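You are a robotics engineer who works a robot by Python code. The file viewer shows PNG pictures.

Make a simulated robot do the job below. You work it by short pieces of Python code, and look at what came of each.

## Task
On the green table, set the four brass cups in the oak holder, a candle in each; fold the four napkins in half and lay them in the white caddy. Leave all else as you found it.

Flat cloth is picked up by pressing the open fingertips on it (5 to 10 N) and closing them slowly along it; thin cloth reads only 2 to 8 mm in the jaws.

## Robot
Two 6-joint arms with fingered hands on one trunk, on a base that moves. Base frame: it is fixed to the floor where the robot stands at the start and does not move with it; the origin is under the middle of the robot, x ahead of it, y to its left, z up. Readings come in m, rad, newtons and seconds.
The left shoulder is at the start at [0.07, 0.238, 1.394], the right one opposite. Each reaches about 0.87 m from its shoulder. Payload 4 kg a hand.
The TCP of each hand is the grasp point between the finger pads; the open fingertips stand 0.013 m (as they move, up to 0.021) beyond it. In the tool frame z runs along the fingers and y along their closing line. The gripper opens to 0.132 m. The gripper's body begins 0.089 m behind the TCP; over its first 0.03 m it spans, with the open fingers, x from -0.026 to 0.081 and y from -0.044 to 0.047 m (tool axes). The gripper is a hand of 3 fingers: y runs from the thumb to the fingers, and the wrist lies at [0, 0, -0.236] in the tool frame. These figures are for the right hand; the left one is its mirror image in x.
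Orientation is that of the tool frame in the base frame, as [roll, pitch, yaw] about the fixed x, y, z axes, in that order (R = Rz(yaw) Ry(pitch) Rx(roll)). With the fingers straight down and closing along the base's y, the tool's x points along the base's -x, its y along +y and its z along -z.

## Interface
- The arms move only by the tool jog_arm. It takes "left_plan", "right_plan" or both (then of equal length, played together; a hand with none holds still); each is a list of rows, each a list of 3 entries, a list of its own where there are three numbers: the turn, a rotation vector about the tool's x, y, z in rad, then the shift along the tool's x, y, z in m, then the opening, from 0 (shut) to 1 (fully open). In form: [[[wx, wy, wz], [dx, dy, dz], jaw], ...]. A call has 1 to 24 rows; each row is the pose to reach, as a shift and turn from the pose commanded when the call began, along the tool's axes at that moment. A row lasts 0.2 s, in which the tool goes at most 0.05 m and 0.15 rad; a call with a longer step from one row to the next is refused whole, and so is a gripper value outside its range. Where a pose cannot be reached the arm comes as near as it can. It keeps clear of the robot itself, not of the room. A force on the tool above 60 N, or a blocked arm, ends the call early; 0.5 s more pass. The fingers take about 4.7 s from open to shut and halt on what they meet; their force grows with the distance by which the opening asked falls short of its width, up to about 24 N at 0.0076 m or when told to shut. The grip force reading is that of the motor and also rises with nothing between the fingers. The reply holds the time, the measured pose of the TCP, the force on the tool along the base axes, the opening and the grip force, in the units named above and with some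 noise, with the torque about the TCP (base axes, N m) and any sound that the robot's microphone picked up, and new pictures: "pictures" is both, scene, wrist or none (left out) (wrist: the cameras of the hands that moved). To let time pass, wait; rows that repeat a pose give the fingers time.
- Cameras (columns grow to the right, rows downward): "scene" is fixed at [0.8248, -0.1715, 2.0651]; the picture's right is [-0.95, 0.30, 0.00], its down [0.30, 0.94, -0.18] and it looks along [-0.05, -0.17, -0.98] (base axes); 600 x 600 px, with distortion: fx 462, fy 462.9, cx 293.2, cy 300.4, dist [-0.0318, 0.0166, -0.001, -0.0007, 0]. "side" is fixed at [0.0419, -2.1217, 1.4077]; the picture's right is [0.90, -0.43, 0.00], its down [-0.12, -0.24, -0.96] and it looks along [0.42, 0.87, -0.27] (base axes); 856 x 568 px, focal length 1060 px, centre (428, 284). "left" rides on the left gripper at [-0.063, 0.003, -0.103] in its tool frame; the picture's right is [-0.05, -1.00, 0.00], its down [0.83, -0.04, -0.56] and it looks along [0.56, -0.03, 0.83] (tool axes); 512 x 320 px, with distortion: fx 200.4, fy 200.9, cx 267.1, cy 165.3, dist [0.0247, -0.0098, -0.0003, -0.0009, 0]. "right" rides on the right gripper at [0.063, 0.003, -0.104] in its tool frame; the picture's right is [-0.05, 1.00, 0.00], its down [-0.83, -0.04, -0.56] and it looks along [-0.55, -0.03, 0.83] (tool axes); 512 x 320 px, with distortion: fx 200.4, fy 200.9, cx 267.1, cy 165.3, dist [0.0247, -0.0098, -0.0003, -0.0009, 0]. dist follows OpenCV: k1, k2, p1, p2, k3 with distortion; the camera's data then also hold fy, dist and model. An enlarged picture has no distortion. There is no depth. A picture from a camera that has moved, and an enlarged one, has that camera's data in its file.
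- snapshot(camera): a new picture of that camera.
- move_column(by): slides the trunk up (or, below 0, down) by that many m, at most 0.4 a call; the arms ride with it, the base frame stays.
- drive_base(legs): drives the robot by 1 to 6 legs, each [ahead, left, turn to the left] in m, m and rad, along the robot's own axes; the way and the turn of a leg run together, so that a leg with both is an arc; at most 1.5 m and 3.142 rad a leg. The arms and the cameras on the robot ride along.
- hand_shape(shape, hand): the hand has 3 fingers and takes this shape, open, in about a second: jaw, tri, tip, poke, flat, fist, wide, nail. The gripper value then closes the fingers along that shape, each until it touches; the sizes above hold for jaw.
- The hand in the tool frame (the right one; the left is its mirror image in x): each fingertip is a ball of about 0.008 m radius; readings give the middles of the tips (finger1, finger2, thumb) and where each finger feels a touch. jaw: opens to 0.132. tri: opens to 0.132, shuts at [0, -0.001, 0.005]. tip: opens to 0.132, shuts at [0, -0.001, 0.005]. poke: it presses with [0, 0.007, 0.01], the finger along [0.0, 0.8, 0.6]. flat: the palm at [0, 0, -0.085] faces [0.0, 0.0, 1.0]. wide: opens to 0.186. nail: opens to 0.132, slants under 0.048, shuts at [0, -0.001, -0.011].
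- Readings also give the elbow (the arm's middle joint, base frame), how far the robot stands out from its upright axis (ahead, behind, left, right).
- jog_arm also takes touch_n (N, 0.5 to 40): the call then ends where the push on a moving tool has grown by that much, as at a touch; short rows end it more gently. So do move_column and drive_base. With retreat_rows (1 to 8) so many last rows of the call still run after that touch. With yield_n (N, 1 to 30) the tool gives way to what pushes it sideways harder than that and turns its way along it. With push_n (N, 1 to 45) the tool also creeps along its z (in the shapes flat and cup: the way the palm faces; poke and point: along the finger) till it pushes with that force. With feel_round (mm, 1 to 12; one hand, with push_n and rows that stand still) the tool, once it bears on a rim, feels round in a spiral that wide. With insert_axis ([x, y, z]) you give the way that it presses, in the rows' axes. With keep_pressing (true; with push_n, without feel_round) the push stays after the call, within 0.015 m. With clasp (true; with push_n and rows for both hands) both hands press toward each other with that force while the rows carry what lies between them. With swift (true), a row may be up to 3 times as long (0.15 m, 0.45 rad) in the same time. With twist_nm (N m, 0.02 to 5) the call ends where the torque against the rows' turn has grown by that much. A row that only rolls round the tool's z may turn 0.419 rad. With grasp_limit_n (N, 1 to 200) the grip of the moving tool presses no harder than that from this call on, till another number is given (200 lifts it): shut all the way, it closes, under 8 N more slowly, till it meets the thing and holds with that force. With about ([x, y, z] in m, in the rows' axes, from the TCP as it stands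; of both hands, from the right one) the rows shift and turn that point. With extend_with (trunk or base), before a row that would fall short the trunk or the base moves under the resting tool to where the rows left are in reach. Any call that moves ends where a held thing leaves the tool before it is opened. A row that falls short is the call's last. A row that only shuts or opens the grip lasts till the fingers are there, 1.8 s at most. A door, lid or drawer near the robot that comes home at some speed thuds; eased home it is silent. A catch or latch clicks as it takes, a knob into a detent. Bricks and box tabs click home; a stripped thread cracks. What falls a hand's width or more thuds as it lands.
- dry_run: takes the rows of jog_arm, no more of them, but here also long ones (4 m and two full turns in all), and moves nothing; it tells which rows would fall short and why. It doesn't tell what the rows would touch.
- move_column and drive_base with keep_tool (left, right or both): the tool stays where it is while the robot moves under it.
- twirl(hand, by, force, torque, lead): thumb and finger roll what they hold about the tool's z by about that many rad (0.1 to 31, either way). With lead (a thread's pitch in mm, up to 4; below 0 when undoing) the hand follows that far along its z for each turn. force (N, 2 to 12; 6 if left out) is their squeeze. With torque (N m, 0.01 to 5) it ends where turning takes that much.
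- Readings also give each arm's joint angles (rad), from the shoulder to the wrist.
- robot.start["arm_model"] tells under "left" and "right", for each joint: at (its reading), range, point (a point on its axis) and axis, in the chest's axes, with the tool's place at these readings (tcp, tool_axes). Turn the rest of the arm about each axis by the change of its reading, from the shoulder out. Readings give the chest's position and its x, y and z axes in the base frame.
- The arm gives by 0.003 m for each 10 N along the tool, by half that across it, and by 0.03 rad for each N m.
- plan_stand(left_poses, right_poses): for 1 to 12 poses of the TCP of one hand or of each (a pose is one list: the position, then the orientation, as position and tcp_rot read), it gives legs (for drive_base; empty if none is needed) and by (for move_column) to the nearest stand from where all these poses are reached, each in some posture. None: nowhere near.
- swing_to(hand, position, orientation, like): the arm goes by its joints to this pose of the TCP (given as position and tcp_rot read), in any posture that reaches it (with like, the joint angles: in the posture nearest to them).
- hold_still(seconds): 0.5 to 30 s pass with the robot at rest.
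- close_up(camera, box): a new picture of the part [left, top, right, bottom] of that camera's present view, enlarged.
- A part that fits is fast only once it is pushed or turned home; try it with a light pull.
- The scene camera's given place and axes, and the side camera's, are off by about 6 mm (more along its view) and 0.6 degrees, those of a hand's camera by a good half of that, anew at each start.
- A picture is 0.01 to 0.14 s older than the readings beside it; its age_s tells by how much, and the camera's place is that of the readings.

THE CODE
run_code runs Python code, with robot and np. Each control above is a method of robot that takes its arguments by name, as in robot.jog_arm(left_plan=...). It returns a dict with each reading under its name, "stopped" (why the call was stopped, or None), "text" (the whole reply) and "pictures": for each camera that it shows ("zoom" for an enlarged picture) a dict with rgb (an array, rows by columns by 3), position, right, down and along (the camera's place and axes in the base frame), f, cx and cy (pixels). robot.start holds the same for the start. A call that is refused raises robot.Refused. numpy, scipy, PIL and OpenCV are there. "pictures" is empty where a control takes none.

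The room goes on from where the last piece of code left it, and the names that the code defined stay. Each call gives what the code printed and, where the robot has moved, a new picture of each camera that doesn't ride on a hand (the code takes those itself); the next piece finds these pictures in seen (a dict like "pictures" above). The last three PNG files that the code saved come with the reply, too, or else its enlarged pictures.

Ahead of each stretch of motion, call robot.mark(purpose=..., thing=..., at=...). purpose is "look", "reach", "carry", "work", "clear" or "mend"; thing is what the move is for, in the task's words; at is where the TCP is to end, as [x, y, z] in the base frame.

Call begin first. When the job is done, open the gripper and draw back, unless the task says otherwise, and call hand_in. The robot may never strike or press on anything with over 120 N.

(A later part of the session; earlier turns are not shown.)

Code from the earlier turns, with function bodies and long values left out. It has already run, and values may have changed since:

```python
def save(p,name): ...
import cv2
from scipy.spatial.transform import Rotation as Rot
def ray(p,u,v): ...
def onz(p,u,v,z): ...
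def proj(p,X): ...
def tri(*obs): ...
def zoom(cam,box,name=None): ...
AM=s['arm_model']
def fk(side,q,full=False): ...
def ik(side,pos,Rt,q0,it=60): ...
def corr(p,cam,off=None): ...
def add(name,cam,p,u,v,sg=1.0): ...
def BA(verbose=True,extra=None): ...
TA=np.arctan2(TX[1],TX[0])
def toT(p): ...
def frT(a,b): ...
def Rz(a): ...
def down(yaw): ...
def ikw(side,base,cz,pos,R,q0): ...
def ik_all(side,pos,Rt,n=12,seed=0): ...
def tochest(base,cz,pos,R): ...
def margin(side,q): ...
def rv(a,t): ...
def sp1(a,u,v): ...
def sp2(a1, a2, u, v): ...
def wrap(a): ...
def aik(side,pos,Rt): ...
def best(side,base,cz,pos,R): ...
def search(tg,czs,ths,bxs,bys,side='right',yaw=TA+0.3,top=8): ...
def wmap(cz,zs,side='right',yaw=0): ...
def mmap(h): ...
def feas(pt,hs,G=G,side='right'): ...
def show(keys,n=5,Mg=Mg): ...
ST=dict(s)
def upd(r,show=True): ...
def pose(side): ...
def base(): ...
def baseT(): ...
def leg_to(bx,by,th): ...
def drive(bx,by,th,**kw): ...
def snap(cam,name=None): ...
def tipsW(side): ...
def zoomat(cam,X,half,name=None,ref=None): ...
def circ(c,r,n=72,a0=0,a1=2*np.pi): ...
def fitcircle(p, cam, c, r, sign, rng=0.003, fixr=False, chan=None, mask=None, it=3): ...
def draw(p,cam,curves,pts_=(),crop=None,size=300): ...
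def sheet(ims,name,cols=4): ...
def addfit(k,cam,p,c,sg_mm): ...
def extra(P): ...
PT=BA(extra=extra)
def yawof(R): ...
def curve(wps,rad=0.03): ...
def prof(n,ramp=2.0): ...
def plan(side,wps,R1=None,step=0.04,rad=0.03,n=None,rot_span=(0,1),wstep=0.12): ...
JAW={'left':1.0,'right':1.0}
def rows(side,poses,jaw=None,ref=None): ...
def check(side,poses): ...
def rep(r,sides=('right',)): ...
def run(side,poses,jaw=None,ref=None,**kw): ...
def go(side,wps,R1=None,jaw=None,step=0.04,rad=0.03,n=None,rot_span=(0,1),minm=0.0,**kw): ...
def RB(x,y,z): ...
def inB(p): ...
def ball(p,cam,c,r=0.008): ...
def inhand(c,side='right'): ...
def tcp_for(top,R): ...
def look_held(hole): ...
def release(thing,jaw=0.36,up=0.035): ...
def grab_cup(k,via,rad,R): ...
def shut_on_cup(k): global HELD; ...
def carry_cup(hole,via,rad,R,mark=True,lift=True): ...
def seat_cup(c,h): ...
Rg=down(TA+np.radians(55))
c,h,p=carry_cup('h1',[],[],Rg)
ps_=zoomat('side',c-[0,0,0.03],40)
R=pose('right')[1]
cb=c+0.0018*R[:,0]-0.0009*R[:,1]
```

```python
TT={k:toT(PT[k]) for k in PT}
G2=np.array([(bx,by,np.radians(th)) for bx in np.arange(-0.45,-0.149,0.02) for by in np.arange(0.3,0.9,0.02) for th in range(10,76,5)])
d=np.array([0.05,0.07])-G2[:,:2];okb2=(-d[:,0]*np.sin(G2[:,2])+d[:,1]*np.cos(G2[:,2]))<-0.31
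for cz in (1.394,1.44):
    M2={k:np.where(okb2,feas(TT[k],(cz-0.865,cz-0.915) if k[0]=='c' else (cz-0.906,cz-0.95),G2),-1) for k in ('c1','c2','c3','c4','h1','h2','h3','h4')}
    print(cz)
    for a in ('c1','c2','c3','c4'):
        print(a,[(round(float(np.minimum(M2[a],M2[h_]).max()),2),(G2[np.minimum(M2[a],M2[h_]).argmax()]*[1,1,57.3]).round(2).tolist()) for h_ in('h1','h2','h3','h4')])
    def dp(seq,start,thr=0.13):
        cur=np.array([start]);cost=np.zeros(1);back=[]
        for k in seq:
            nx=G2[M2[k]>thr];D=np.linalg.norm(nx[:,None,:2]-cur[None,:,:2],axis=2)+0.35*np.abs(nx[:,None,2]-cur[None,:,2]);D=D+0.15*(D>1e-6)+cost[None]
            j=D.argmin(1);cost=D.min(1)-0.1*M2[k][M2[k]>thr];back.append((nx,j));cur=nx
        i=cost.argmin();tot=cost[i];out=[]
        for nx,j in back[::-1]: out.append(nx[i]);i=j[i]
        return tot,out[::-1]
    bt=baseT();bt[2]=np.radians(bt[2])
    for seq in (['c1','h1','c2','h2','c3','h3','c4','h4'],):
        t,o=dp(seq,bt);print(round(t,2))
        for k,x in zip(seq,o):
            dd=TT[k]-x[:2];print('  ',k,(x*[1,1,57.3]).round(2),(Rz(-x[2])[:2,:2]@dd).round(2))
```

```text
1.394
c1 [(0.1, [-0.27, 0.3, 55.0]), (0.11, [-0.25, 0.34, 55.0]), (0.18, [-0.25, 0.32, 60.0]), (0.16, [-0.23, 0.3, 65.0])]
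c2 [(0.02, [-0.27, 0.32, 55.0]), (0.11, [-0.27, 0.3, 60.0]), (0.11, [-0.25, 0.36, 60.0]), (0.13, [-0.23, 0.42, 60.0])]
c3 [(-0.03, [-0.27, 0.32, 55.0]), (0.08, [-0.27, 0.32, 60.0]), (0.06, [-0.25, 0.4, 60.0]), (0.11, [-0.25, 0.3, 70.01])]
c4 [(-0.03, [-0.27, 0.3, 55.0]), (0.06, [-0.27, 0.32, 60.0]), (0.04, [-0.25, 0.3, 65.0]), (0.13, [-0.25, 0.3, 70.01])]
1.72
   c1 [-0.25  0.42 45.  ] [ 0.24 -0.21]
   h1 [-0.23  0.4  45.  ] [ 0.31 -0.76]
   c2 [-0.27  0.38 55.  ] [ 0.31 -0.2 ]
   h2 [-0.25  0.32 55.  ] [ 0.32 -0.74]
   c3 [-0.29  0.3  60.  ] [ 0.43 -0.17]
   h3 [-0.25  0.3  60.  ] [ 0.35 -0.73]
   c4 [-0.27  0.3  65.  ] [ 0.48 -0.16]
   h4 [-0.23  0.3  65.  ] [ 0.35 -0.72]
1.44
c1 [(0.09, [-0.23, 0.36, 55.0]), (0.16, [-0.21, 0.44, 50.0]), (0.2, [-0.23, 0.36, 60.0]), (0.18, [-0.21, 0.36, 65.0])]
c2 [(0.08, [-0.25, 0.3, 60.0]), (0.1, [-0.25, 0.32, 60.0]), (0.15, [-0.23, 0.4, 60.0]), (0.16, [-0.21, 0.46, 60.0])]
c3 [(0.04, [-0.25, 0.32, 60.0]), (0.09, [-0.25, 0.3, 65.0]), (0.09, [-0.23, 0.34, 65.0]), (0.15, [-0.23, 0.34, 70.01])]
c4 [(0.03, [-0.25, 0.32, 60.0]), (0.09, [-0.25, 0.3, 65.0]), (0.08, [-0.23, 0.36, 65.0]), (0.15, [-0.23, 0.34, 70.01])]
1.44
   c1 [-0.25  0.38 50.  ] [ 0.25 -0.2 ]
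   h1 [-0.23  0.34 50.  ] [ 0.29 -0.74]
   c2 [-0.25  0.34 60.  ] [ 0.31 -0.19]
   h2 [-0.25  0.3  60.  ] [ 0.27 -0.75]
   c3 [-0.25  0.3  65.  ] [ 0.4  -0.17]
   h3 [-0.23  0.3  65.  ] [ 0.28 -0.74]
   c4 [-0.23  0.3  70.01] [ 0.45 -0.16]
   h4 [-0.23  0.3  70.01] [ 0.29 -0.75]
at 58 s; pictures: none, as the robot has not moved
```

```python
from scipy.optimize import minimize
def mg(side,bT,cz,pos,R):
    b=np.r_[frT(bT[0],bT[1]),TA+np.radians(bT[2])]
    q,m=best(side,b,cz,pos,R)
    if q is None: return -0.5
    rg=np.array(AM[side]['range']);mm=np.minimum(q-rg[:,0],rg[:,1]-q);mm[2]=9;mm[6]=9;mm[3]=min(mm[3],(q[3]-0.35)*0.7)
    return min(mm.min(),1.4-q[1])
def worst(x,keys,cz):
    return min(mg('right',x,cz,np.r_[PT[k][:2],z],down(TA+np.radians(x[2]))) for k in keys for z in ((0.865,0.905) if k[0]=='c' else (0.906,0.945)))
for cz in (1.394,1.42):
  for keys in (['c1','c2','c3','c4','h1','h2','h3','h4'],['c1','c2','h1','h2'],['c3','c4','h3','h4'],['c1','h1'],['c2','c3','c4','h2','h3','h4']):
    bb=None
    for x0 in ([-0.26,0.32,58],[-0.24,0.4,52],[-0.24,0.32,65]):
        o=minimize(lambda x:-worst([x[0],x[1],x[2]*100],keys,cz)+5*max(0,0.27-x[1]),np.array(x0)/[1,1,100],method='Nelder-Mead',options=dict(xatol=1e-3,fatol=1e-3,initial_simplex=np.array(x0)/[1,1,100]+np.vstack([np.zeros(3),0.02*np.eye(3)])))
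        if bb is None or o.fun<bb.fun: bb=o
    print(cz,keys,(bb.x*[1,1,100]).round(3),round(-bb.fun,3))
```

```text
1.394 ['c1', 'c2', 'c3', 'c4', 'h1', 'h2', 'h3', 'h4'] [-0.253  0.375 59.686] 0.013
1.394 ['c1', 'c2', 'h1', 'h2'] [-0.263  0.34  56.864] 0.086
1.394 ['c3', 'c4', 'h3', 'h4'] [-0.246  0.27  66.669] 0.121
1.394 ['c1', 'h1'] [-0.275  0.27  57.302] 0.163
1.394 ['c2', 'c3', 'c4', 'h2', 'h3', 'h4'] [-0.251  0.409 60.209] 0.041
1.42 ['c1', 'c2', 'c3', 'c4', 'h1', 'h2', 'h3', 'h4'] [-0.242  0.361 62.195] 0.046
1.42 ['c1', 'c2', 'h1', 'h2'] [-0.262  0.292 60.078] 0.122
1.42 ['c3', 'c4', 'h3', 'h4'] [-0.235  0.272 67.963] 0.131
1.42 ['c1', 'h1'] [-0.264  0.271 58.151] 0.155
1.42 ['c2', 'c3', 'c4', 'h2', 'h3', 'h4'] [-0.241  0.383 62.059] 0.057
at 58 s; pictures: none, as the robot has not moved
```

```python
def RBs(bT,x,y,z):
    a=TA+np.radians(bT[2]);return np.r_[frT(bT[0],bT[1])+Rz(a)[:2,:2]@[x,y],z]
def inBs(bT,p):
    a=TA+np.radians(bT[2]);return Rz(-a)[:2,:2]@(np.array(p[:2])-frT(bT[0],bT[1]))
def pm(bT,wps,rad,cz=1.3937):
    P,sL=curve(wps,rad);ts=np.linspace(0,sL[-1],25);X=np.stack([np.interp(ts,sL,P[:,i]) for i in range(3)],1)
    return np.array([mg('right',bT,cz,x,down(TA+np.radians(bT[2]))) for x in X]).round(2)
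for bT,prs in (((-0.262,0.33,56.5),(('c1','h1'),('c2','h2'))),((-0.245,0.30,65.5),(('c3','h3'),('c4','h4')))):
    for a,b_ in prs:
        print(bT,a,inBs(bT,PT[a]),b_,inBs(bT,PT[b_]))
        A=np.r_[PT[a][:2],0.865];B=np.r_[PT[b_][:2],0.943]
        print(pm(bT,[A,A+[0,0,0.04],RBs(bT,0.40,-0.42,0.915),RBs(bT,0.39,-0.64,0.945),B],[0.02,0.1,0.08]))
red=lambda im:np.clip(im[...,0]-0.5*(im[...,1]+im[...,2]),0,None)
SD=snap('side');SC=snap('scene');ims=[]
for k in ('c1','c2','c3','c4'):
    p=zoomat('side',PT[k]-[0,0,0.04],48,ref=SD);c=PT[k]
    ims.append(draw(p,'side',[circ(c-[0,0,d],0.011,60) for d in (0.01,0.045,0.08)],[c],crop=(c-[0,0,0.04],0.055),size=300))
for k in ('c1','c2','c3','c4'):
    p=zoomat('scene',PT[k]-[0,0,0.04],40,ref=SC);c=PT[k]
    ims.append(draw(p,'scene',[circ(c-[0,0,d],0.011,60) for d in (0.01,0.08)],[c],crop=(c-[0,0,0.04],0.04),size=300))
sheet(ims,'a.png',4)
```

```text
(-0.262, 0.33, 56.5) c1 [ 0.2742 -0.2118] h1 [ 0.227  -0.7914]
[0.25 0.23 0.17 0.16 0.17 0.2  0.24 0.28 0.32 0.37 0.41 0.45 0.48 0.42
 0.37 0.34 0.3  0.26 0.21 0.15 0.1  0.06 0.05 0.06 0.09]
(-0.262, 0.33, 56.5) c2 [ 0.3383 -0.1723] h2 [ 0.3013 -0.7614]
[0.11 0.08 0.16 0.13 0.12 0.13 0.15 0.19 0.23 0.28 0.33 0.38 0.43 0.47
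 0.45 0.4  0.37 0.33 0.31 0.28 0.26 0.23 0.22 0.21 0.23]
(-0.245, 0.3, 65.5) c3 [ 0.3966 -0.1666] h3 [ 0.2767 -0.7533]
[0.14 0.12 0.14 0.12 0.12 0.12 0.14 0.18 0.22 0.27 0.32 0.38 0.43 0.48
 0.44 0.4  0.36 0.32 0.29 0.25 0.21 0.17 0.13 0.1  0.09]
(-0.245, 0.3, 65.5) c4 [ 0.4661 -0.1377] h4 [ 0.3548 -0.7354]
[0.13 0.11 0.15 0.16 0.14 0.13 0.13 0.14 0.16 0.19 0.23 0.28 0.33 0.39
 0.44 0.48 0.43 0.38 0.35 0.33 0.32 0.31 0.31 0.32 0.29]
at 58 s; pictures: a.png
```

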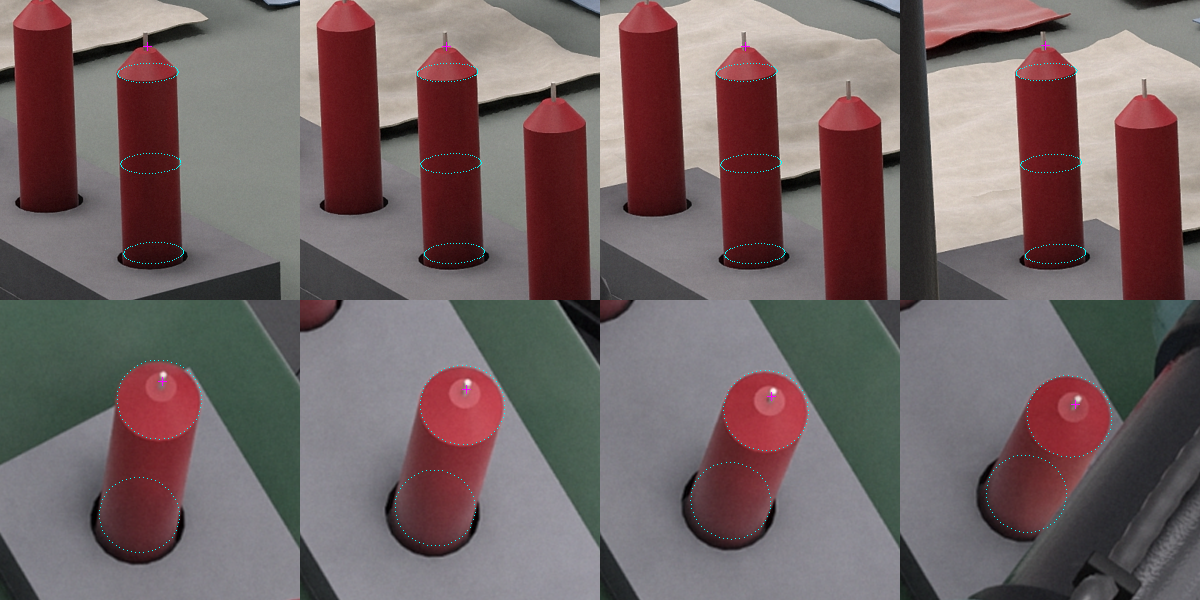

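```python
release('brass cup',up=0.06)
robot.mark(purpose='reach',thing='candle',at=[*map(float,PT['c1'][:2]),0.865])
drive(-0.262,0.325,56.5)
print(pose('right')[0],np.degrees(yawof(pose('right')[1])-TA))
for yw in (60,75,88):
    print(yw,[best('right',base(),1.3937,np.r_[PT[k][:2],z],down(TA+np.radians(yw)))[0].round(2) for k,z in (('c1',0.935),('h1',0.906),('h1',0.943))])
SC=snap('scene');ims=[];CUP={}
for k in ('h1','h2','h3','h4'):
    c0=PT[k]+[0,0,0.022];p=zoomat('scene',c0,40,ref=SC);c,r_,e=fitcircle(p,'scene',c0,0.015,0,rng=0.0015);CUP[k]=c;print(k,c-c0,r_*2,e)
    ims.append(draw(p,'scene',[circ(c,r_)],crop=(c,0.03),size=250))
SD=snap('side')
for k in ('h1','h2','h3','h4'):
    p=zoomat('side',CUP[k],40,ref=SD);ims.append(draw(p,'side',[circ(CUP[k],0.015)],crop=(CUP[k],0.03),size=250))
sheet(ims,'a.png')
```

```text
right rows 7 least margin 0.32 joint 3 at row 0
right t 61.2 stop None pos [1.0879, -0.9269, 0.9232] rot [-3.138, -0.002, -1.955] F [0.0, -0.2, -0.1] w 0.0483 gf 0.0
    {"right joints allow a turn about the tool's z of": [5.411, -0.524]}
drive None [-0.2608  0.3236 57.1553] t 63.4
[ 0.9359 -0.5612  0.9219] 89.274862182666
60 [array([-0.42, -0.22,  0.  ,  2.33, -0.21, -1.9 , -1.78]), array([-0.12,  1.17,  0.  ,  0.59,  1.44, -1.17, -2.6 ]), array([-0.43,  1.34,  0.  ,  0.77,  1.74, -1.11, -2.51])]
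75 [array([-0.42, -0.22,  0.  ,  2.33, -0.21, -1.9 , -2.04]), array([-0.12,  1.17,  0.  ,  0.59,  1.44, -1.17, -2.86]), array([-0.43,  1.34,  0.  ,  0.77,  1.74, -1.11, -2.77])]
88 [array([-0.42, -0.22,  0.  ,  2.33, -0.21, -1.9 , -2.27]), array([-0.12,  1.17,  0.  ,  0.59,  1.44, -1.17, -3.08]), array([-0.43,  1.34,  0.  ,  0.77,  1.74, -1.11, -3.  ])]
h1 [-0.0004 -0.0001  0.    ] 0.02603258027788814 0.03529937869489261
h2 [0.0001 0.0005 0.    ] 0.02771164095394838 0.2100561832195161
h3 [-0.0003  0.0002  0.    ] 0.0259380929135086 0.05842960772300822
h4 [-0.0003  0.0001  0.    ] 0.0276837261362189 0.1883035479377998
at 63 s; pictures: scene, side, a.png
```

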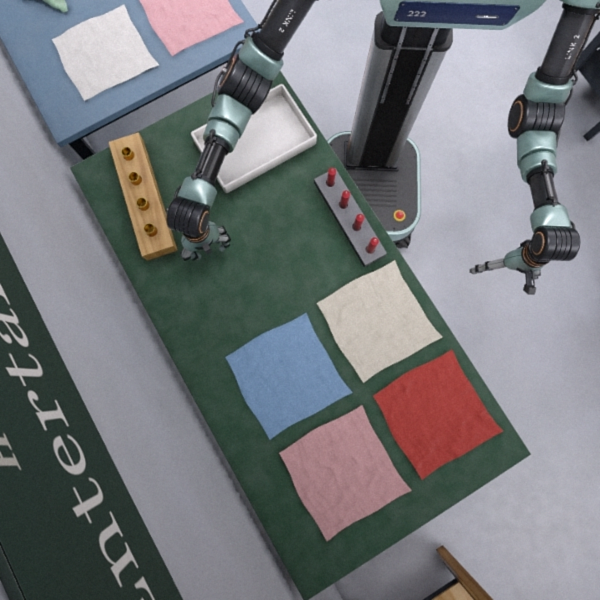

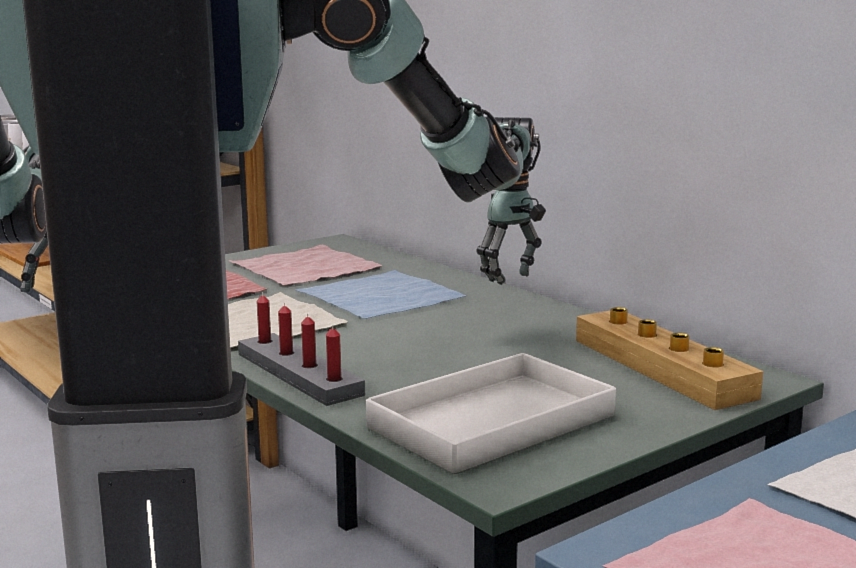

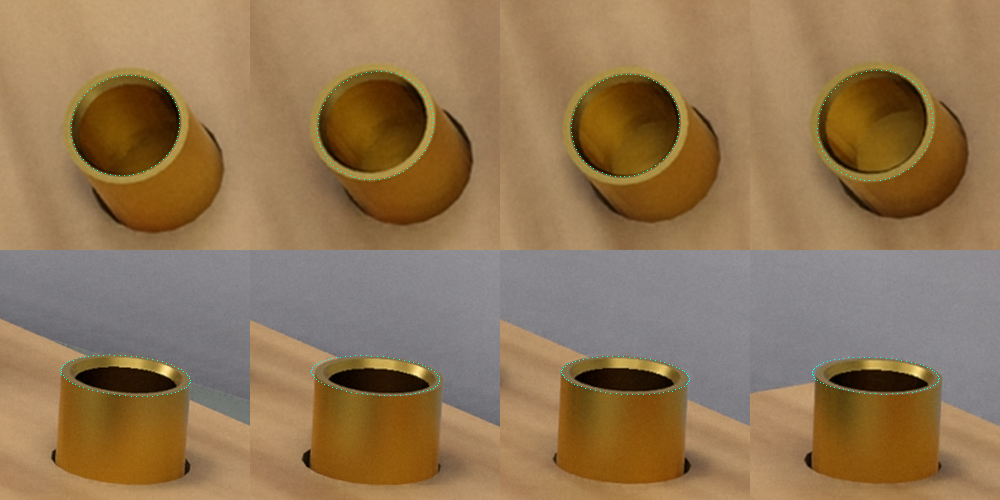

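```python
for k in CUP:
    c0=PT[k]+[0,0,0.022];p=zoomat('scene',c0,40,ref=SC);c,r_,e=fitcircle(p,'scene',c0,0.013,-1,rng=0.0012);CUP[k]=c;print(k,c-c0,r_*2,e)
Rg=down(TA+np.radians(66))
def reach_candle(k,via,rad,R,mark=True,dry=False):
    g=np.r_[PT[k][:2],0.865]-0.002*R[:,1]
    if mark: robot.mark(purpose='reach',thing='candle',at=g.tolist())
    ps=plan('right',list(via)+[np.r_[g[:2],0.938],g],R,rad=list(rad)+[0.012],step=0.04,rot_span=(0,0.7));check('right',ps)
    d=robot.dry_run(right_plan=rows('right',ps,0.34))['text'];print(d.split('\n')[0])
    if dry or 'every row' not in d: return ps
    run('right',ps,0.34);return None
ps=reach_candle('c1',[],[],Rg,mark=False,dry=True)
for x,R in ps: print(np.r_[toT(x)-TT['c1'],x[2]])
```

```text
h1 [-0.0004 -0.0001  0.    ] 0.025972583990788146 0.04810060470565462
h2 [ 0.0005 -0.0006  0.    ] 0.025935909448504327 0.055602944498742604
h3 [-0.0003  0.0002  0.    ] 0.02597579298640101 0.05467466943112188
h4 [ 0.    -0.001  0.   ] 0.02600087416723266 0.07602656124698179
right rows 14 least margin 0.05 joint 5 at row 9
right hand would fall short: row 12, 13, 14 (row 12: the arm would meet the robot's body; short by 0.034 m and 0.0 rad; another posture of the arm reaches the last pose; with extend_with the robot looks for a place from which the rows are in reach)
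[0.3806 0.0311 0.9224]
[0.3551 0.029  0.9235]
[0.3168 0.0257 0.925 ]
[0.2785 0.0225 0.9266]
[0.2402 0.0193 0.9282]
[0.2019 0.0161 0.9298]
[0.1636 0.0128 0.9313]
[0.1253 0.0096 0.9329]
[0.0871 0.0064 0.9345]
[0.0488 0.0031 0.9361]
[ 0.0105 -0.0001  0.9374]
[ 0.0018 -0.0008  0.9035]
[ 0.0018 -0.0008  0.8778]
[ 0.0018 -0.0008  0.865 ]
at 63 s; pictures: scene, side, 143_zoom.png, 144_zoom.png, 145_zoom.png
```

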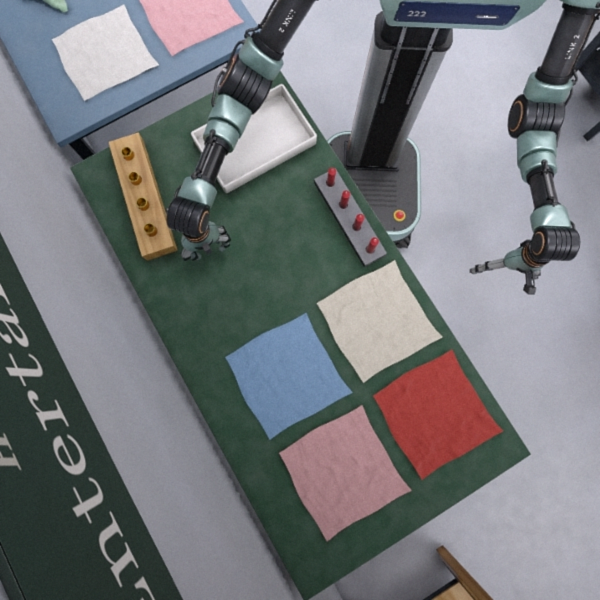

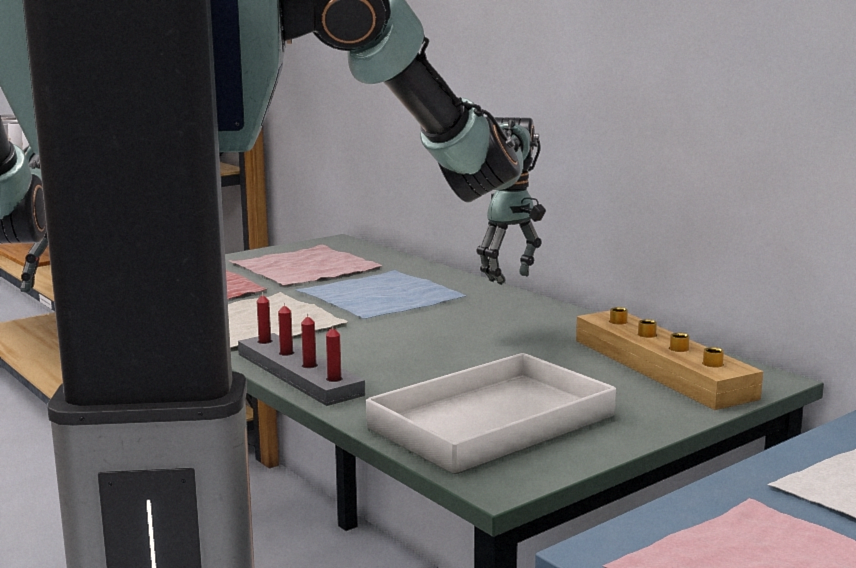

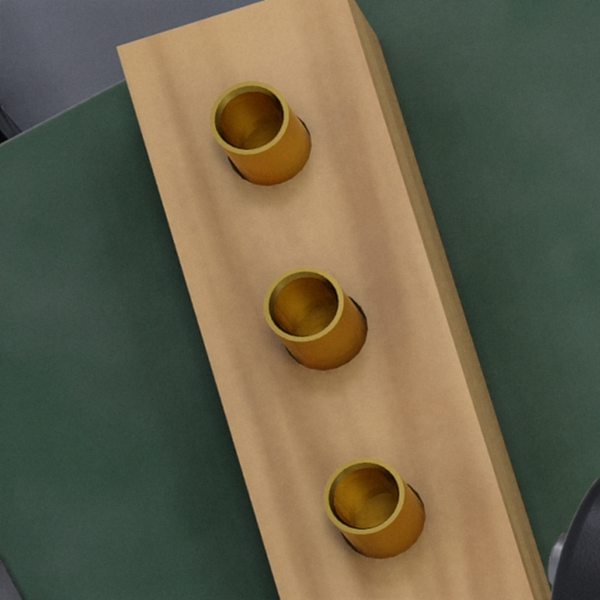

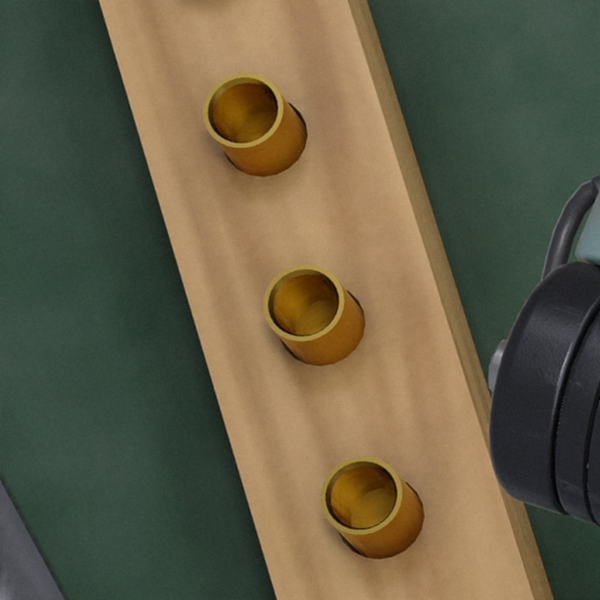

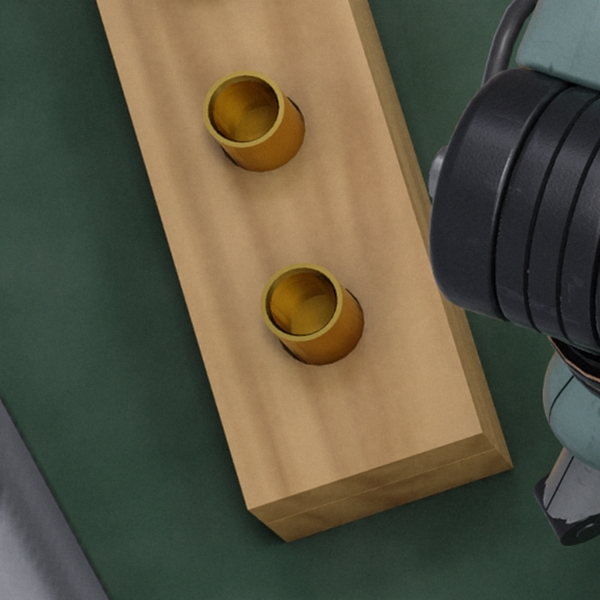

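```python
def dr(side,poses,jaw=0.34):
    return robot.dry_run(**{side+'_plan':rows(side,poses,jaw)})['text'].split('\n')[0]
for y in (-0.14,-0.17,-0.2,-0.22,-0.24,-0.26):
    o=[]
    for x in (0.24,0.27,0.30,0.33,0.36,0.40,0.44,0.48):
        t=dr('right',[(RB(0.42,-0.35,0.92),Rg),(RB(x,y,0.935),Rg),(RB(x,y,0.90),Rg),(RB(x,y,0.865),Rg)])
        o.append('%.2f:'%x+('ok  ' if 'every' in t else 'body' if 'body' in t else 'lim '))
    print(y,' '.join(o))
for k in ('c1','c2','c3','c4','h1','h2','h3','h4'): print(k,inB(PT[k]))
```

```text
-0.14 0.24:body 0.27:body 0.30:body 0.33:body 0.36:body 0.40:body 0.44:body 0.48:body
-0.17 0.24:body 0.27:body 0.30:body 0.33:body 0.36:body 0.40:body 0.44:body 0.48:body
-0.2 0.24:body 0.27:body 0.30:body 0.33:body 0.36:body 0.40:body 0.44:ok   0.48:ok  
-0.22 0.24:body 0.27:body 0.30:ok   0.33:ok   0.36:ok   0.40:ok   0.44:ok   0.48:ok  
-0.24 0.24:ok   0.27:ok   0.30:ok   0.33:ok   0.36:ok   0.40:ok   0.44:ok   0.48:ok  
-0.26 0.24:ok   0.27:ok   0.30:ok   0.33:ok   0.36:ok   0.40:ok   0.44:ok   0.48:ok  
c1 [ 0.2764 -0.2105  0.9086]
c2 [ 0.341  -0.1717  0.9086]
c3 [ 0.4053 -0.1333  0.9085]
c4 [ 0.4699 -0.0946  0.9086]
h1 [ 0.2226 -0.7894  0.8475]
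h2 [ 0.2973 -0.7603  0.8475]
h3 [ 0.3718 -0.7313  0.8475]
h4 [ 0.4464 -0.7022  0.8475]
at 63 s; pictures: scene, side
```

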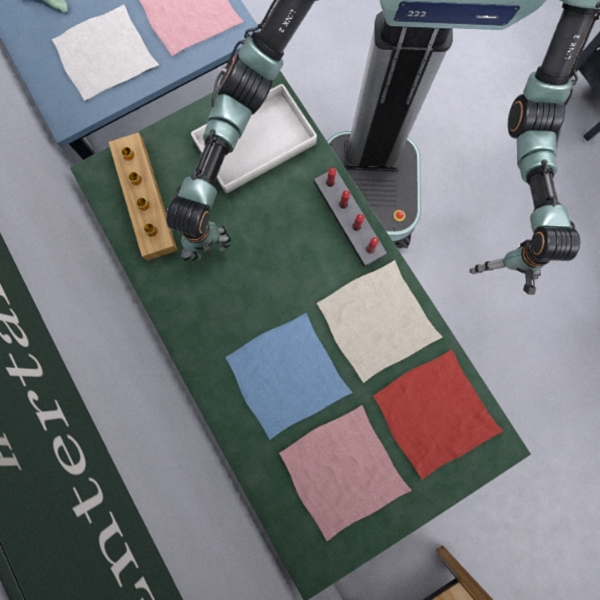

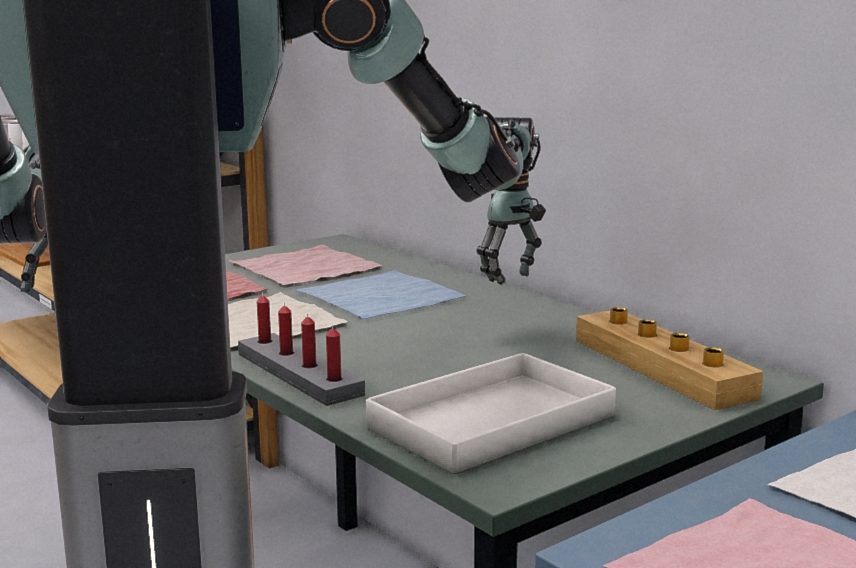

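```python
cz=1.394
def robxy(pt,G):
    d=np.array(pt)-G[:,:2];c,sn=np.cos(G[:,2]),np.sin(G[:,2]);return d[:,0]*c+d[:,1]*sn,-d[:,0]*sn+d[:,1]*c
M2={}
for k in ('c1','c2','c3','c4','h1','h2','h3','h4'):
    m=np.where(okb2,feas(TT[k],(cz-0.865,cz-0.938) if k[0]=='c' else (cz-0.906,cz-0.95),G2),-1)
    x,y=robxy(TT[k],G2);M2[k]=np.where(y<-0.245,m+(0.07 if k[0]=='c' else 0),-1)
bt=baseT();bt[2]=np.radians(bt[2])
seq=['c1','h1','c2','h2','c3','h3','c4','h4']
t,o=dp(seq,bt,thr=0.19);print(round(t,2));STANDS={}
for k,x in zip(seq,o):
    dd=TT[k]-x[:2];STANDS[k]=x*[1,1,180/np.pi];print('  ',k,STANDS[k].round(2),(Rz(-x[2])[:2,:2]@dd).round(2))
```

```text
2.23
   c1 [-0.29  0.36 60.  ] [ 0.25 -0.27]
   h1 [-0.23  0.34 45.  ] [ 0.35 -0.71]
   c2 [-0.31  0.52 45.  ] [ 0.27 -0.27]
   h2 [-0.19  0.5  40.  ] [ 0.34 -0.73]
   c3 [-0.29  0.6  45.  ] [ 0.25 -0.26]
   h3 [-0.21  0.5  45.  ] [ 0.36 -0.73]
   c4 [-0.29  0.64 50.  ] [ 0.25 -0.26]
   h4 [-0.21  0.54 50.  ] [ 0.33 -0.74]
at 63 s; pictures: none, as the robot has not moved
```

```python
def plan(side,wps,R1=None,step=0.04,rad=0.03,n=None,rot_span=(0,1),wstep=0.12,head=(0,1),tail=(0,1)):
    p0,R0_=pose(side);P,sL=curve([p0]+list(wps),rad);R1=R0_ if R1 is None else R1
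    w=Rot.from_matrix(R0_.T@R1).as_rotvec();an=np.linalg.norm(w);L=sL[-1]
    ss=np.linspace(0,L,400);v=np.ones(400)
    if head[0]>0: v=np.minimum(v,np.interp(ss,[head[0],head[0]+0.06],[head[1],1]))
    if tail[0]>0: v=np.minimum(v,np.interp(L-ss,[tail[0],tail[0]+0.06],[tail[1],1]))
    U=np.r_[0,np.cumsum(np.diff(ss)/v[1:])]
    if n is None:
        n=1
        while True:
            d=np.diff(np.r_[0,prof(n)]).max()
            if d*U[-1]<=step and d*an/(rot_span[1]-rot_span[0])<=wstep: break
            n+=1
    out=[]
    for t in prof(n):
        a=np.interp(t*U[-1],U,ss) if L>0 else 0
        x=np.array([np.interp(a,sL,P[:,i]) for i in range(3)])
        out.append((x,R0_@Rot.from_rotvec(w*np.clip((t-rot_span[0])/(rot_span[1]-rot_span[0]),0,1)).as_matrix()))
    return out
def go2(side,wps,R1=None,jaw=None,pk={},**kw):
    ps=plan(side,wps,R1,**pk);check(side,ps);t=dr(side,ps,JAW[side] if jaw is None else jaw)
    assert 'every row' in t,t
    return run(side,ps,jaw,**kw)
def stand_for(k,th,xy): return (*(TT[k]-Rz(np.radians(th))[:2,:2]@xy),th)
def reach_candle(k,via,rad,R):
    g=np.r_[PT[k][:2],0.865]-0.002*R[:,1]
    go2('right',list(via)+[np.r_[g[:2],0.938],g],R,0.34,pk=dict(rad=list(rad)+[0.012],step=0.045,rot_span=(0,0.6),tail=(0.09,0.5)))
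def fit_candle(p,cam,c):  # c: tip of the cone, upright candle
    return fitcircle(p,cam,c-[0,0,0.01],0.011,1,rng=0.002,chan=lambda im:im[...,0])
drive(*stand_for('c1',60,[0.28,-0.27]))
Rg=down(TA+np.radians(70))
reach_candle('c1',[],[],Rg)
ref=snap('right');p=zoomat('right',PT['c1']-[0,0,0.04],90,ref=ref);c=PT['c1']
save(cv2.resize(draw(p,'right',[circ(c-[0,0,d],0.011) for d in (0.01,0.082)],[c]),None,fx=2,fy=2),'a.png')
print(inhand(c))
```

```text
drive None [-0.3085  0.3362 59.5617] t 65.0
right rows 14 least margin 0.12 joint 5 at row 8
right t 68.2 stop None pos [0.5635, -0.6815, 0.8643] rot [-3.138, -0.002, -1.695] F [0.2, -0.1, 0.2] w 0.0445 gf 0.1
    {"right joints allow a turn about the tool's z of": [4.538, -1.222]}
[ 0.0003  0.0034 -0.0443]
at 68 s; pictures: scene, side, a.png
```

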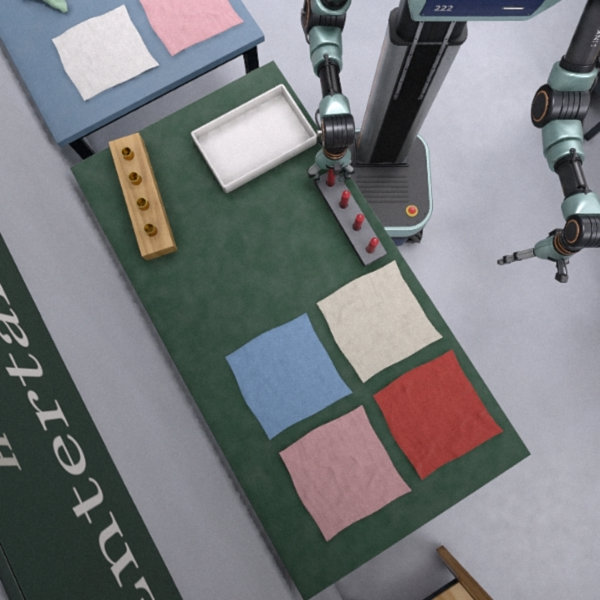

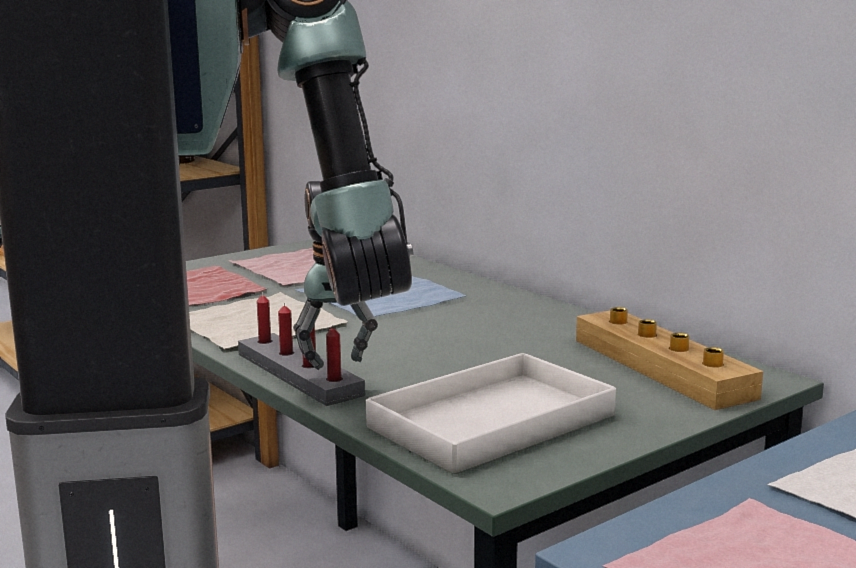

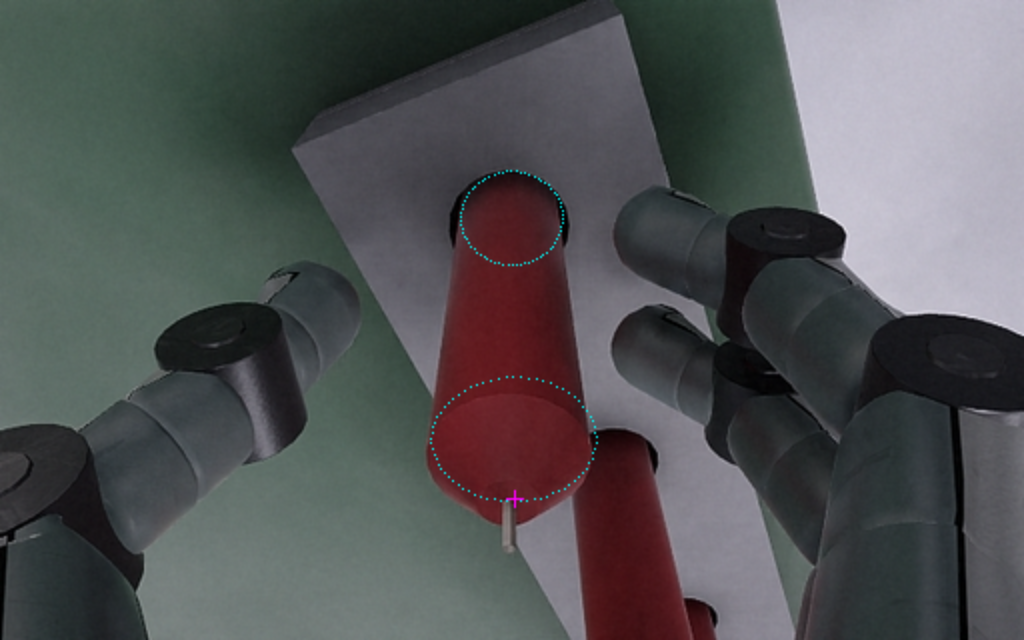

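```python
run('right',[pose('right')],0.0,grasp_limit_n=11)
print(ST['right_fingertips'])
ref=snap('right');p=zoomat('right',PT['c1']-[0,0,0.04],90,ref=ref);c=PT['c1']
save(cv2.resize(draw(p,'right',[circ(c-[0,0,d],0.011) for d in (0.01,0.082)],[c]),None,fx=2,fy=2),'a.png')
p=zoomat('side',PT['c1']-[0,0,0.04],48)
save(draw(p,'side',[circ(c-[0,0,d],0.011) for d in (0.01,0.082)],[c]),'b.png')
```

```text
right t 70.2 stop None pos [0.5635, -0.6816, 0.8643] rot [-3.138, -0.002, -1.695] F [0.1, -0.3, 0.0] w 0.0122 gf 7.5
    {'left_mean force': [-0.09, -0.01, 0.2], 'right_mean force': [0.14, -0.14, 0.33], 'right_touch': [[0.007, 0.0114, 0.0052], [-0.0082, 0.0112, 0.0056], [-0.0001, -0.0079, 0.0038]], "right joints allow a turn about the tool's z of": [4.538, -1.222]}
[[0.0119, 0.0151, 0.0051], [-0.0124, 0.0155, 0.0063], [-0.0001, -0.0134, 0.0033]]
at 70 s; pictures: scene, side, a.png, b.png
```

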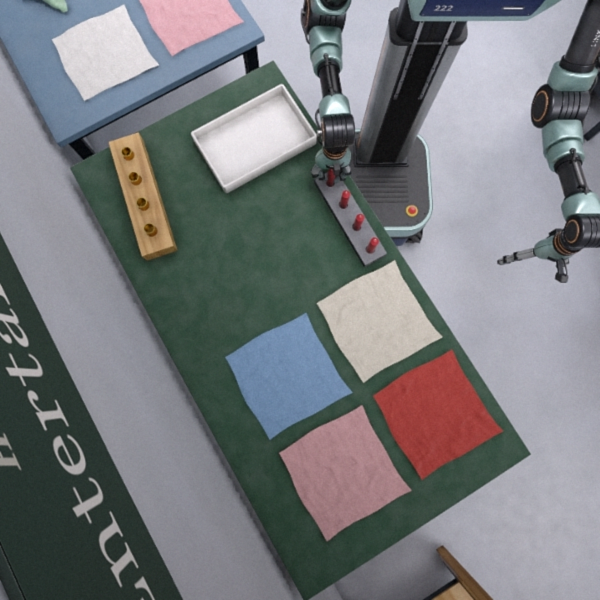

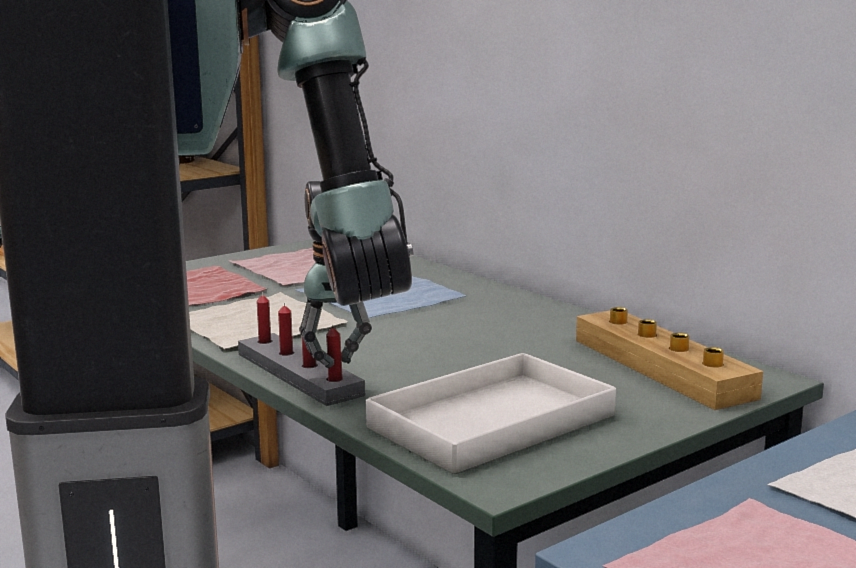

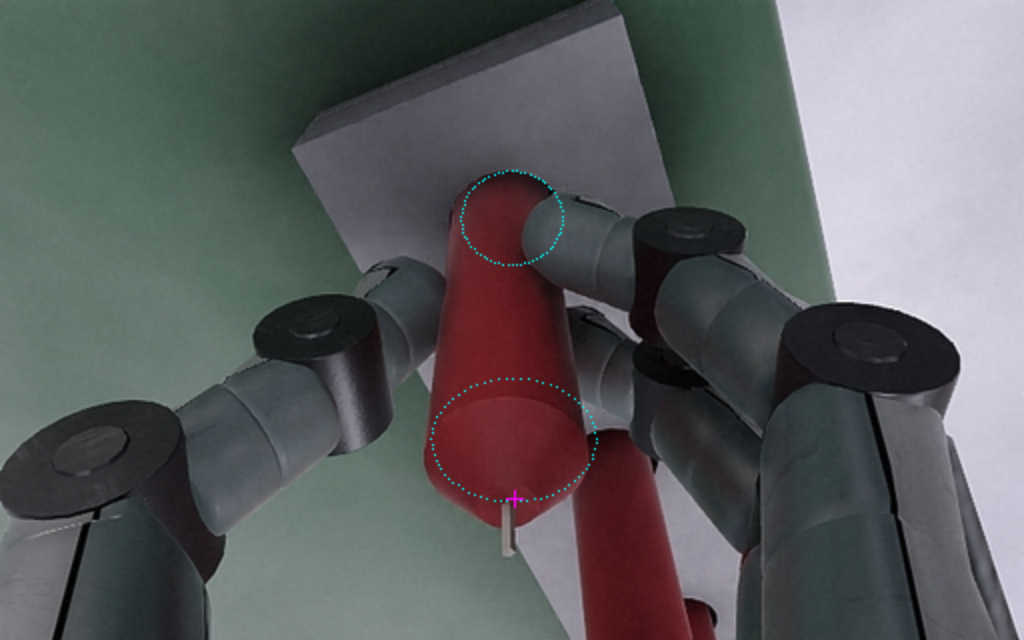

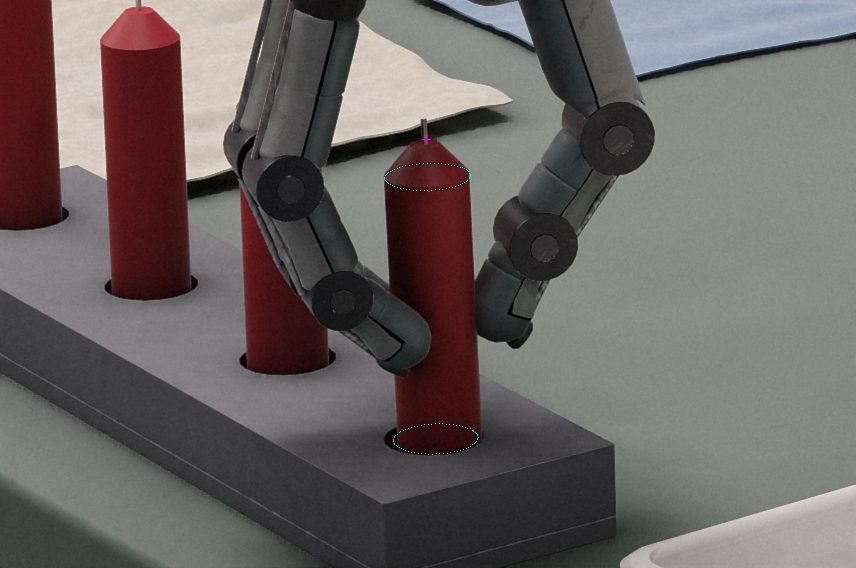

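```python
def carry_candle(hole,th=45,xy=(0.35,-0.70)):
    robot.mark(purpose='carry',thing='candle',at=[*map(float,CUP[hole][:2]),0.906])
    p0,R=pose('right');bT=baseT()
    Rn=down(TA+np.radians(66+bT[2]-th))
    go2('right',[p0+[0,0,0.052],RB(0.40,-0.43,0.945),RB(0.39,-0.62,0.952),RB(xy[0],xy[1],0.952)],Rn,pk=dict(rad=[0.02,0.1,0.06],step=0.045,head=(0.03,0.5),rot_span=(0.3,1)))
    drive(*stand_for(hole,th,xy))
    print('off cup',pose('right')[0]-CUP[hole])
carry_candle('h1')
p0,R=pose('right');ref=snap('right');PH=zoomat('right',p0-[0,0,0.02],85,ref=ref);PS=zoomat('side',p0-[0,0,0.02],58)
ax=p0+R@[-0.001,0.002,0]
cv=[circ(ax+[0,0,0.0343],0.011),circ(ax-[0,0,0.057],0.011),circ(CUP['h1'],0.013)]
save(cv2.resize(draw(PH,'right',cv),None,fx=2,fy=2),'a.png');save(draw(PS,'side',cv),'b.png')
```

```text
right rows 15 least margin 0.19 joint 5 at row 3
right t 74.3 stop None pos [0.9921, -0.7434, 0.9492] rot [3.135, 0.004, -1.506] F [0.1, -0.2, -0.2] w 0.0114 gf 7.8
    {'right_touch': [[0.0067, 0.0109, 0.0053], [-0.0087, 0.0119, 0.0061], [0.0002, -0.0071, 0.0033]], "right joints allow a turn about the tool's z of": [5.411, -0.524]}
drive None [-0.2176  0.3241 44.9513] t 76.2
off cup [ 0.0014 -0.0008  0.0796]
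at 76 s; pictures: scene, side, a.png, b.png
```

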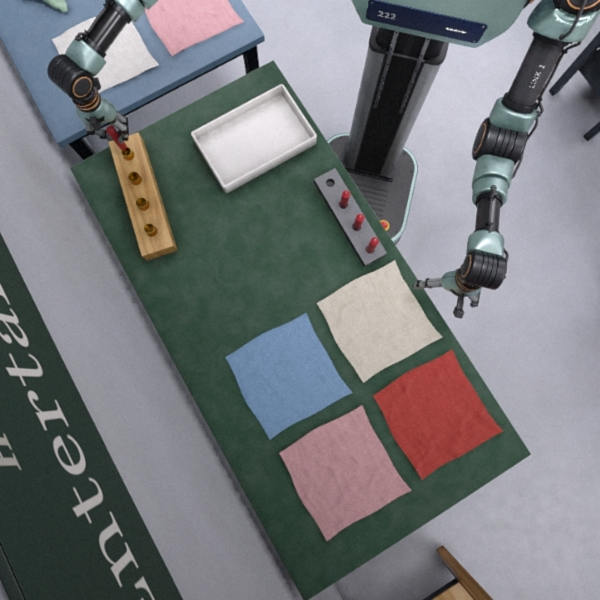

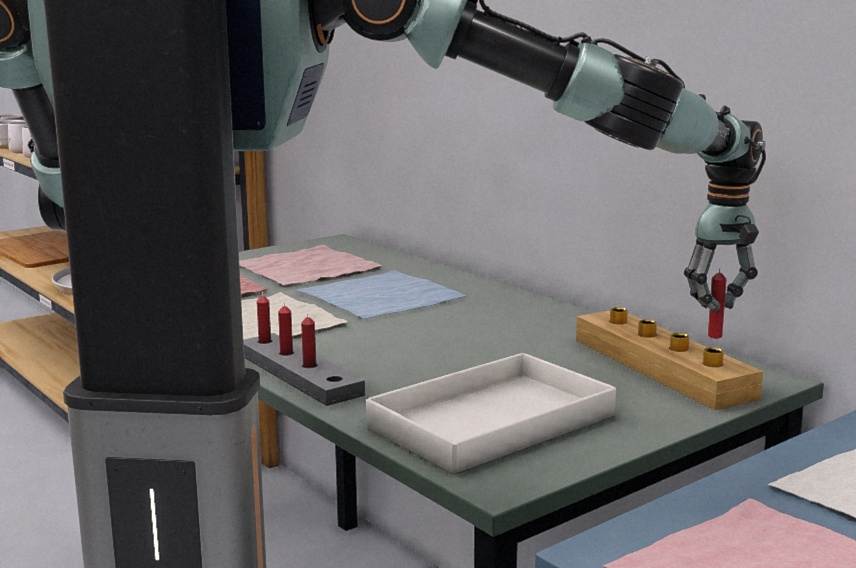

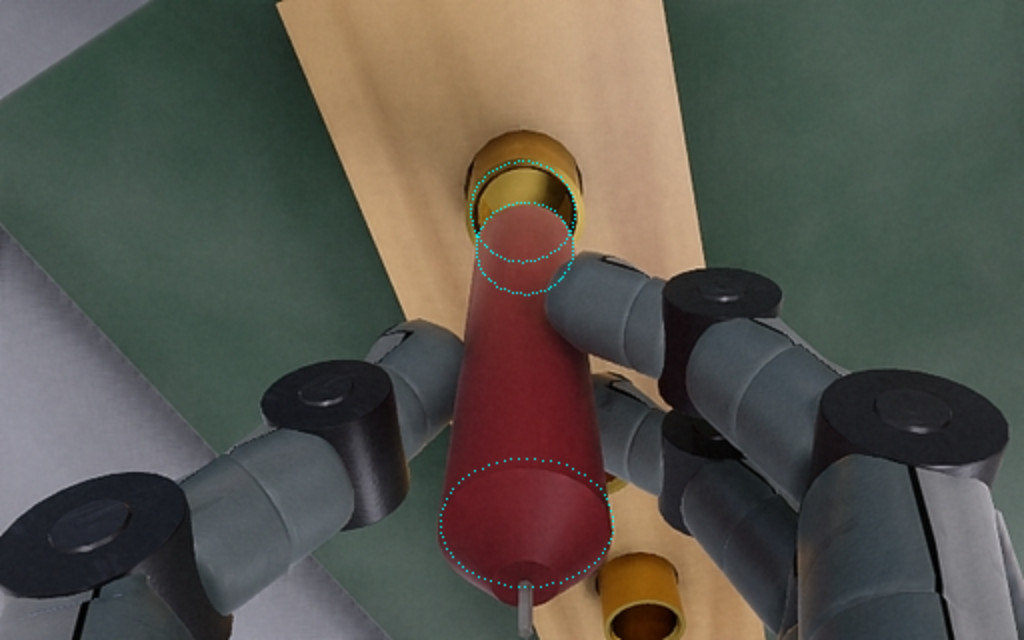

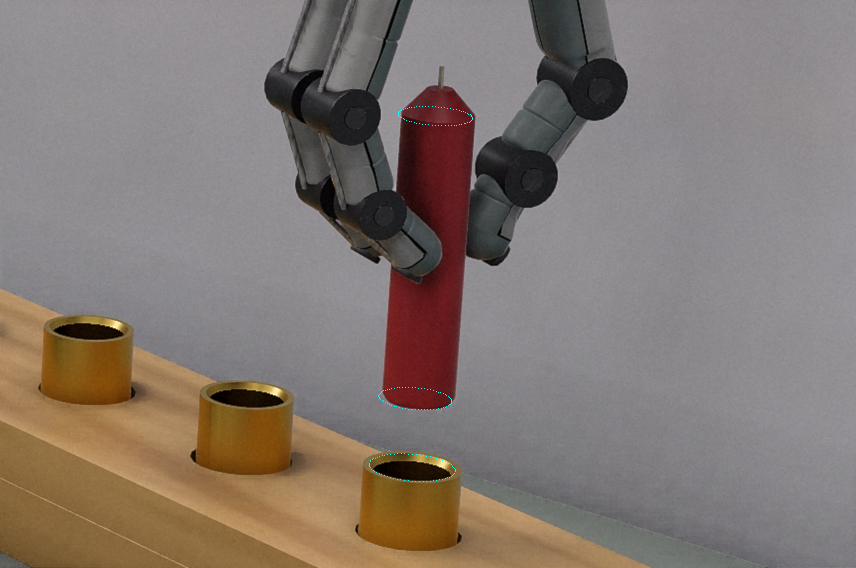

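```python
def look_candle(hole):
    p0,R=pose('right');ref=snap('right');foot=p0+R@[-0.001,0.002,0];foot[2]=p0[2]-CL
    p=zoomat('right',foot-[0,0,0.008],36,ref=ref);dirn=np.arctan2(R[1,0],R[0,0])
    mk=lambda lim:(lambda a:(np.abs(wrap(a-dirn))<lim)*1.0)
    f,_,e1=fitcircle(p,'right',foot,0.011,1,fixr=True,mask=mk(1.35),rng=0.003,chan=lambda im:300*np.clip((im[...,0]-1.0*im[...,1])/(im.sum(2)+20)+0.8*(im[...,2]-im[...,1])/(im.sum(2)+20)+0.25,0,None))
    h,_,e2=fitcircle(p,'right',CUP[hole],0.013,-1,fixr=True,mask=mk(1.45),rng=0.0015)
    print('foot',f,'in hand',inhand(f),'cup',h,h-CUP[hole],'to go',h-f)
    ps=zoomat('side',foot+[0,0,0.02],50)
    a=cv2.resize(draw(p,'right',[circ(f,0.011),circ(h,0.013),circ(h,0.015)]),(909,568));b=draw(ps,'side',[circ(f,0.011),circ(f+[0,0,0.091],0.011),circ(h,0.015)])[:,228:628]
    save(np.hstack([a,b]),'a.png');return f,h
CL=0.057
f,h=look_candle('h1')
```

```text
foot [ 1.0854 -0.9272  0.8921] in hand [-0.0011  0.0019  0.057 ] cup [ 1.0857 -0.927   0.8695] [-0.0003  0.0012  0.    ] to go [ 0.0003  0.0002 -0.0226]
at 76 s; pictures: a.png
```

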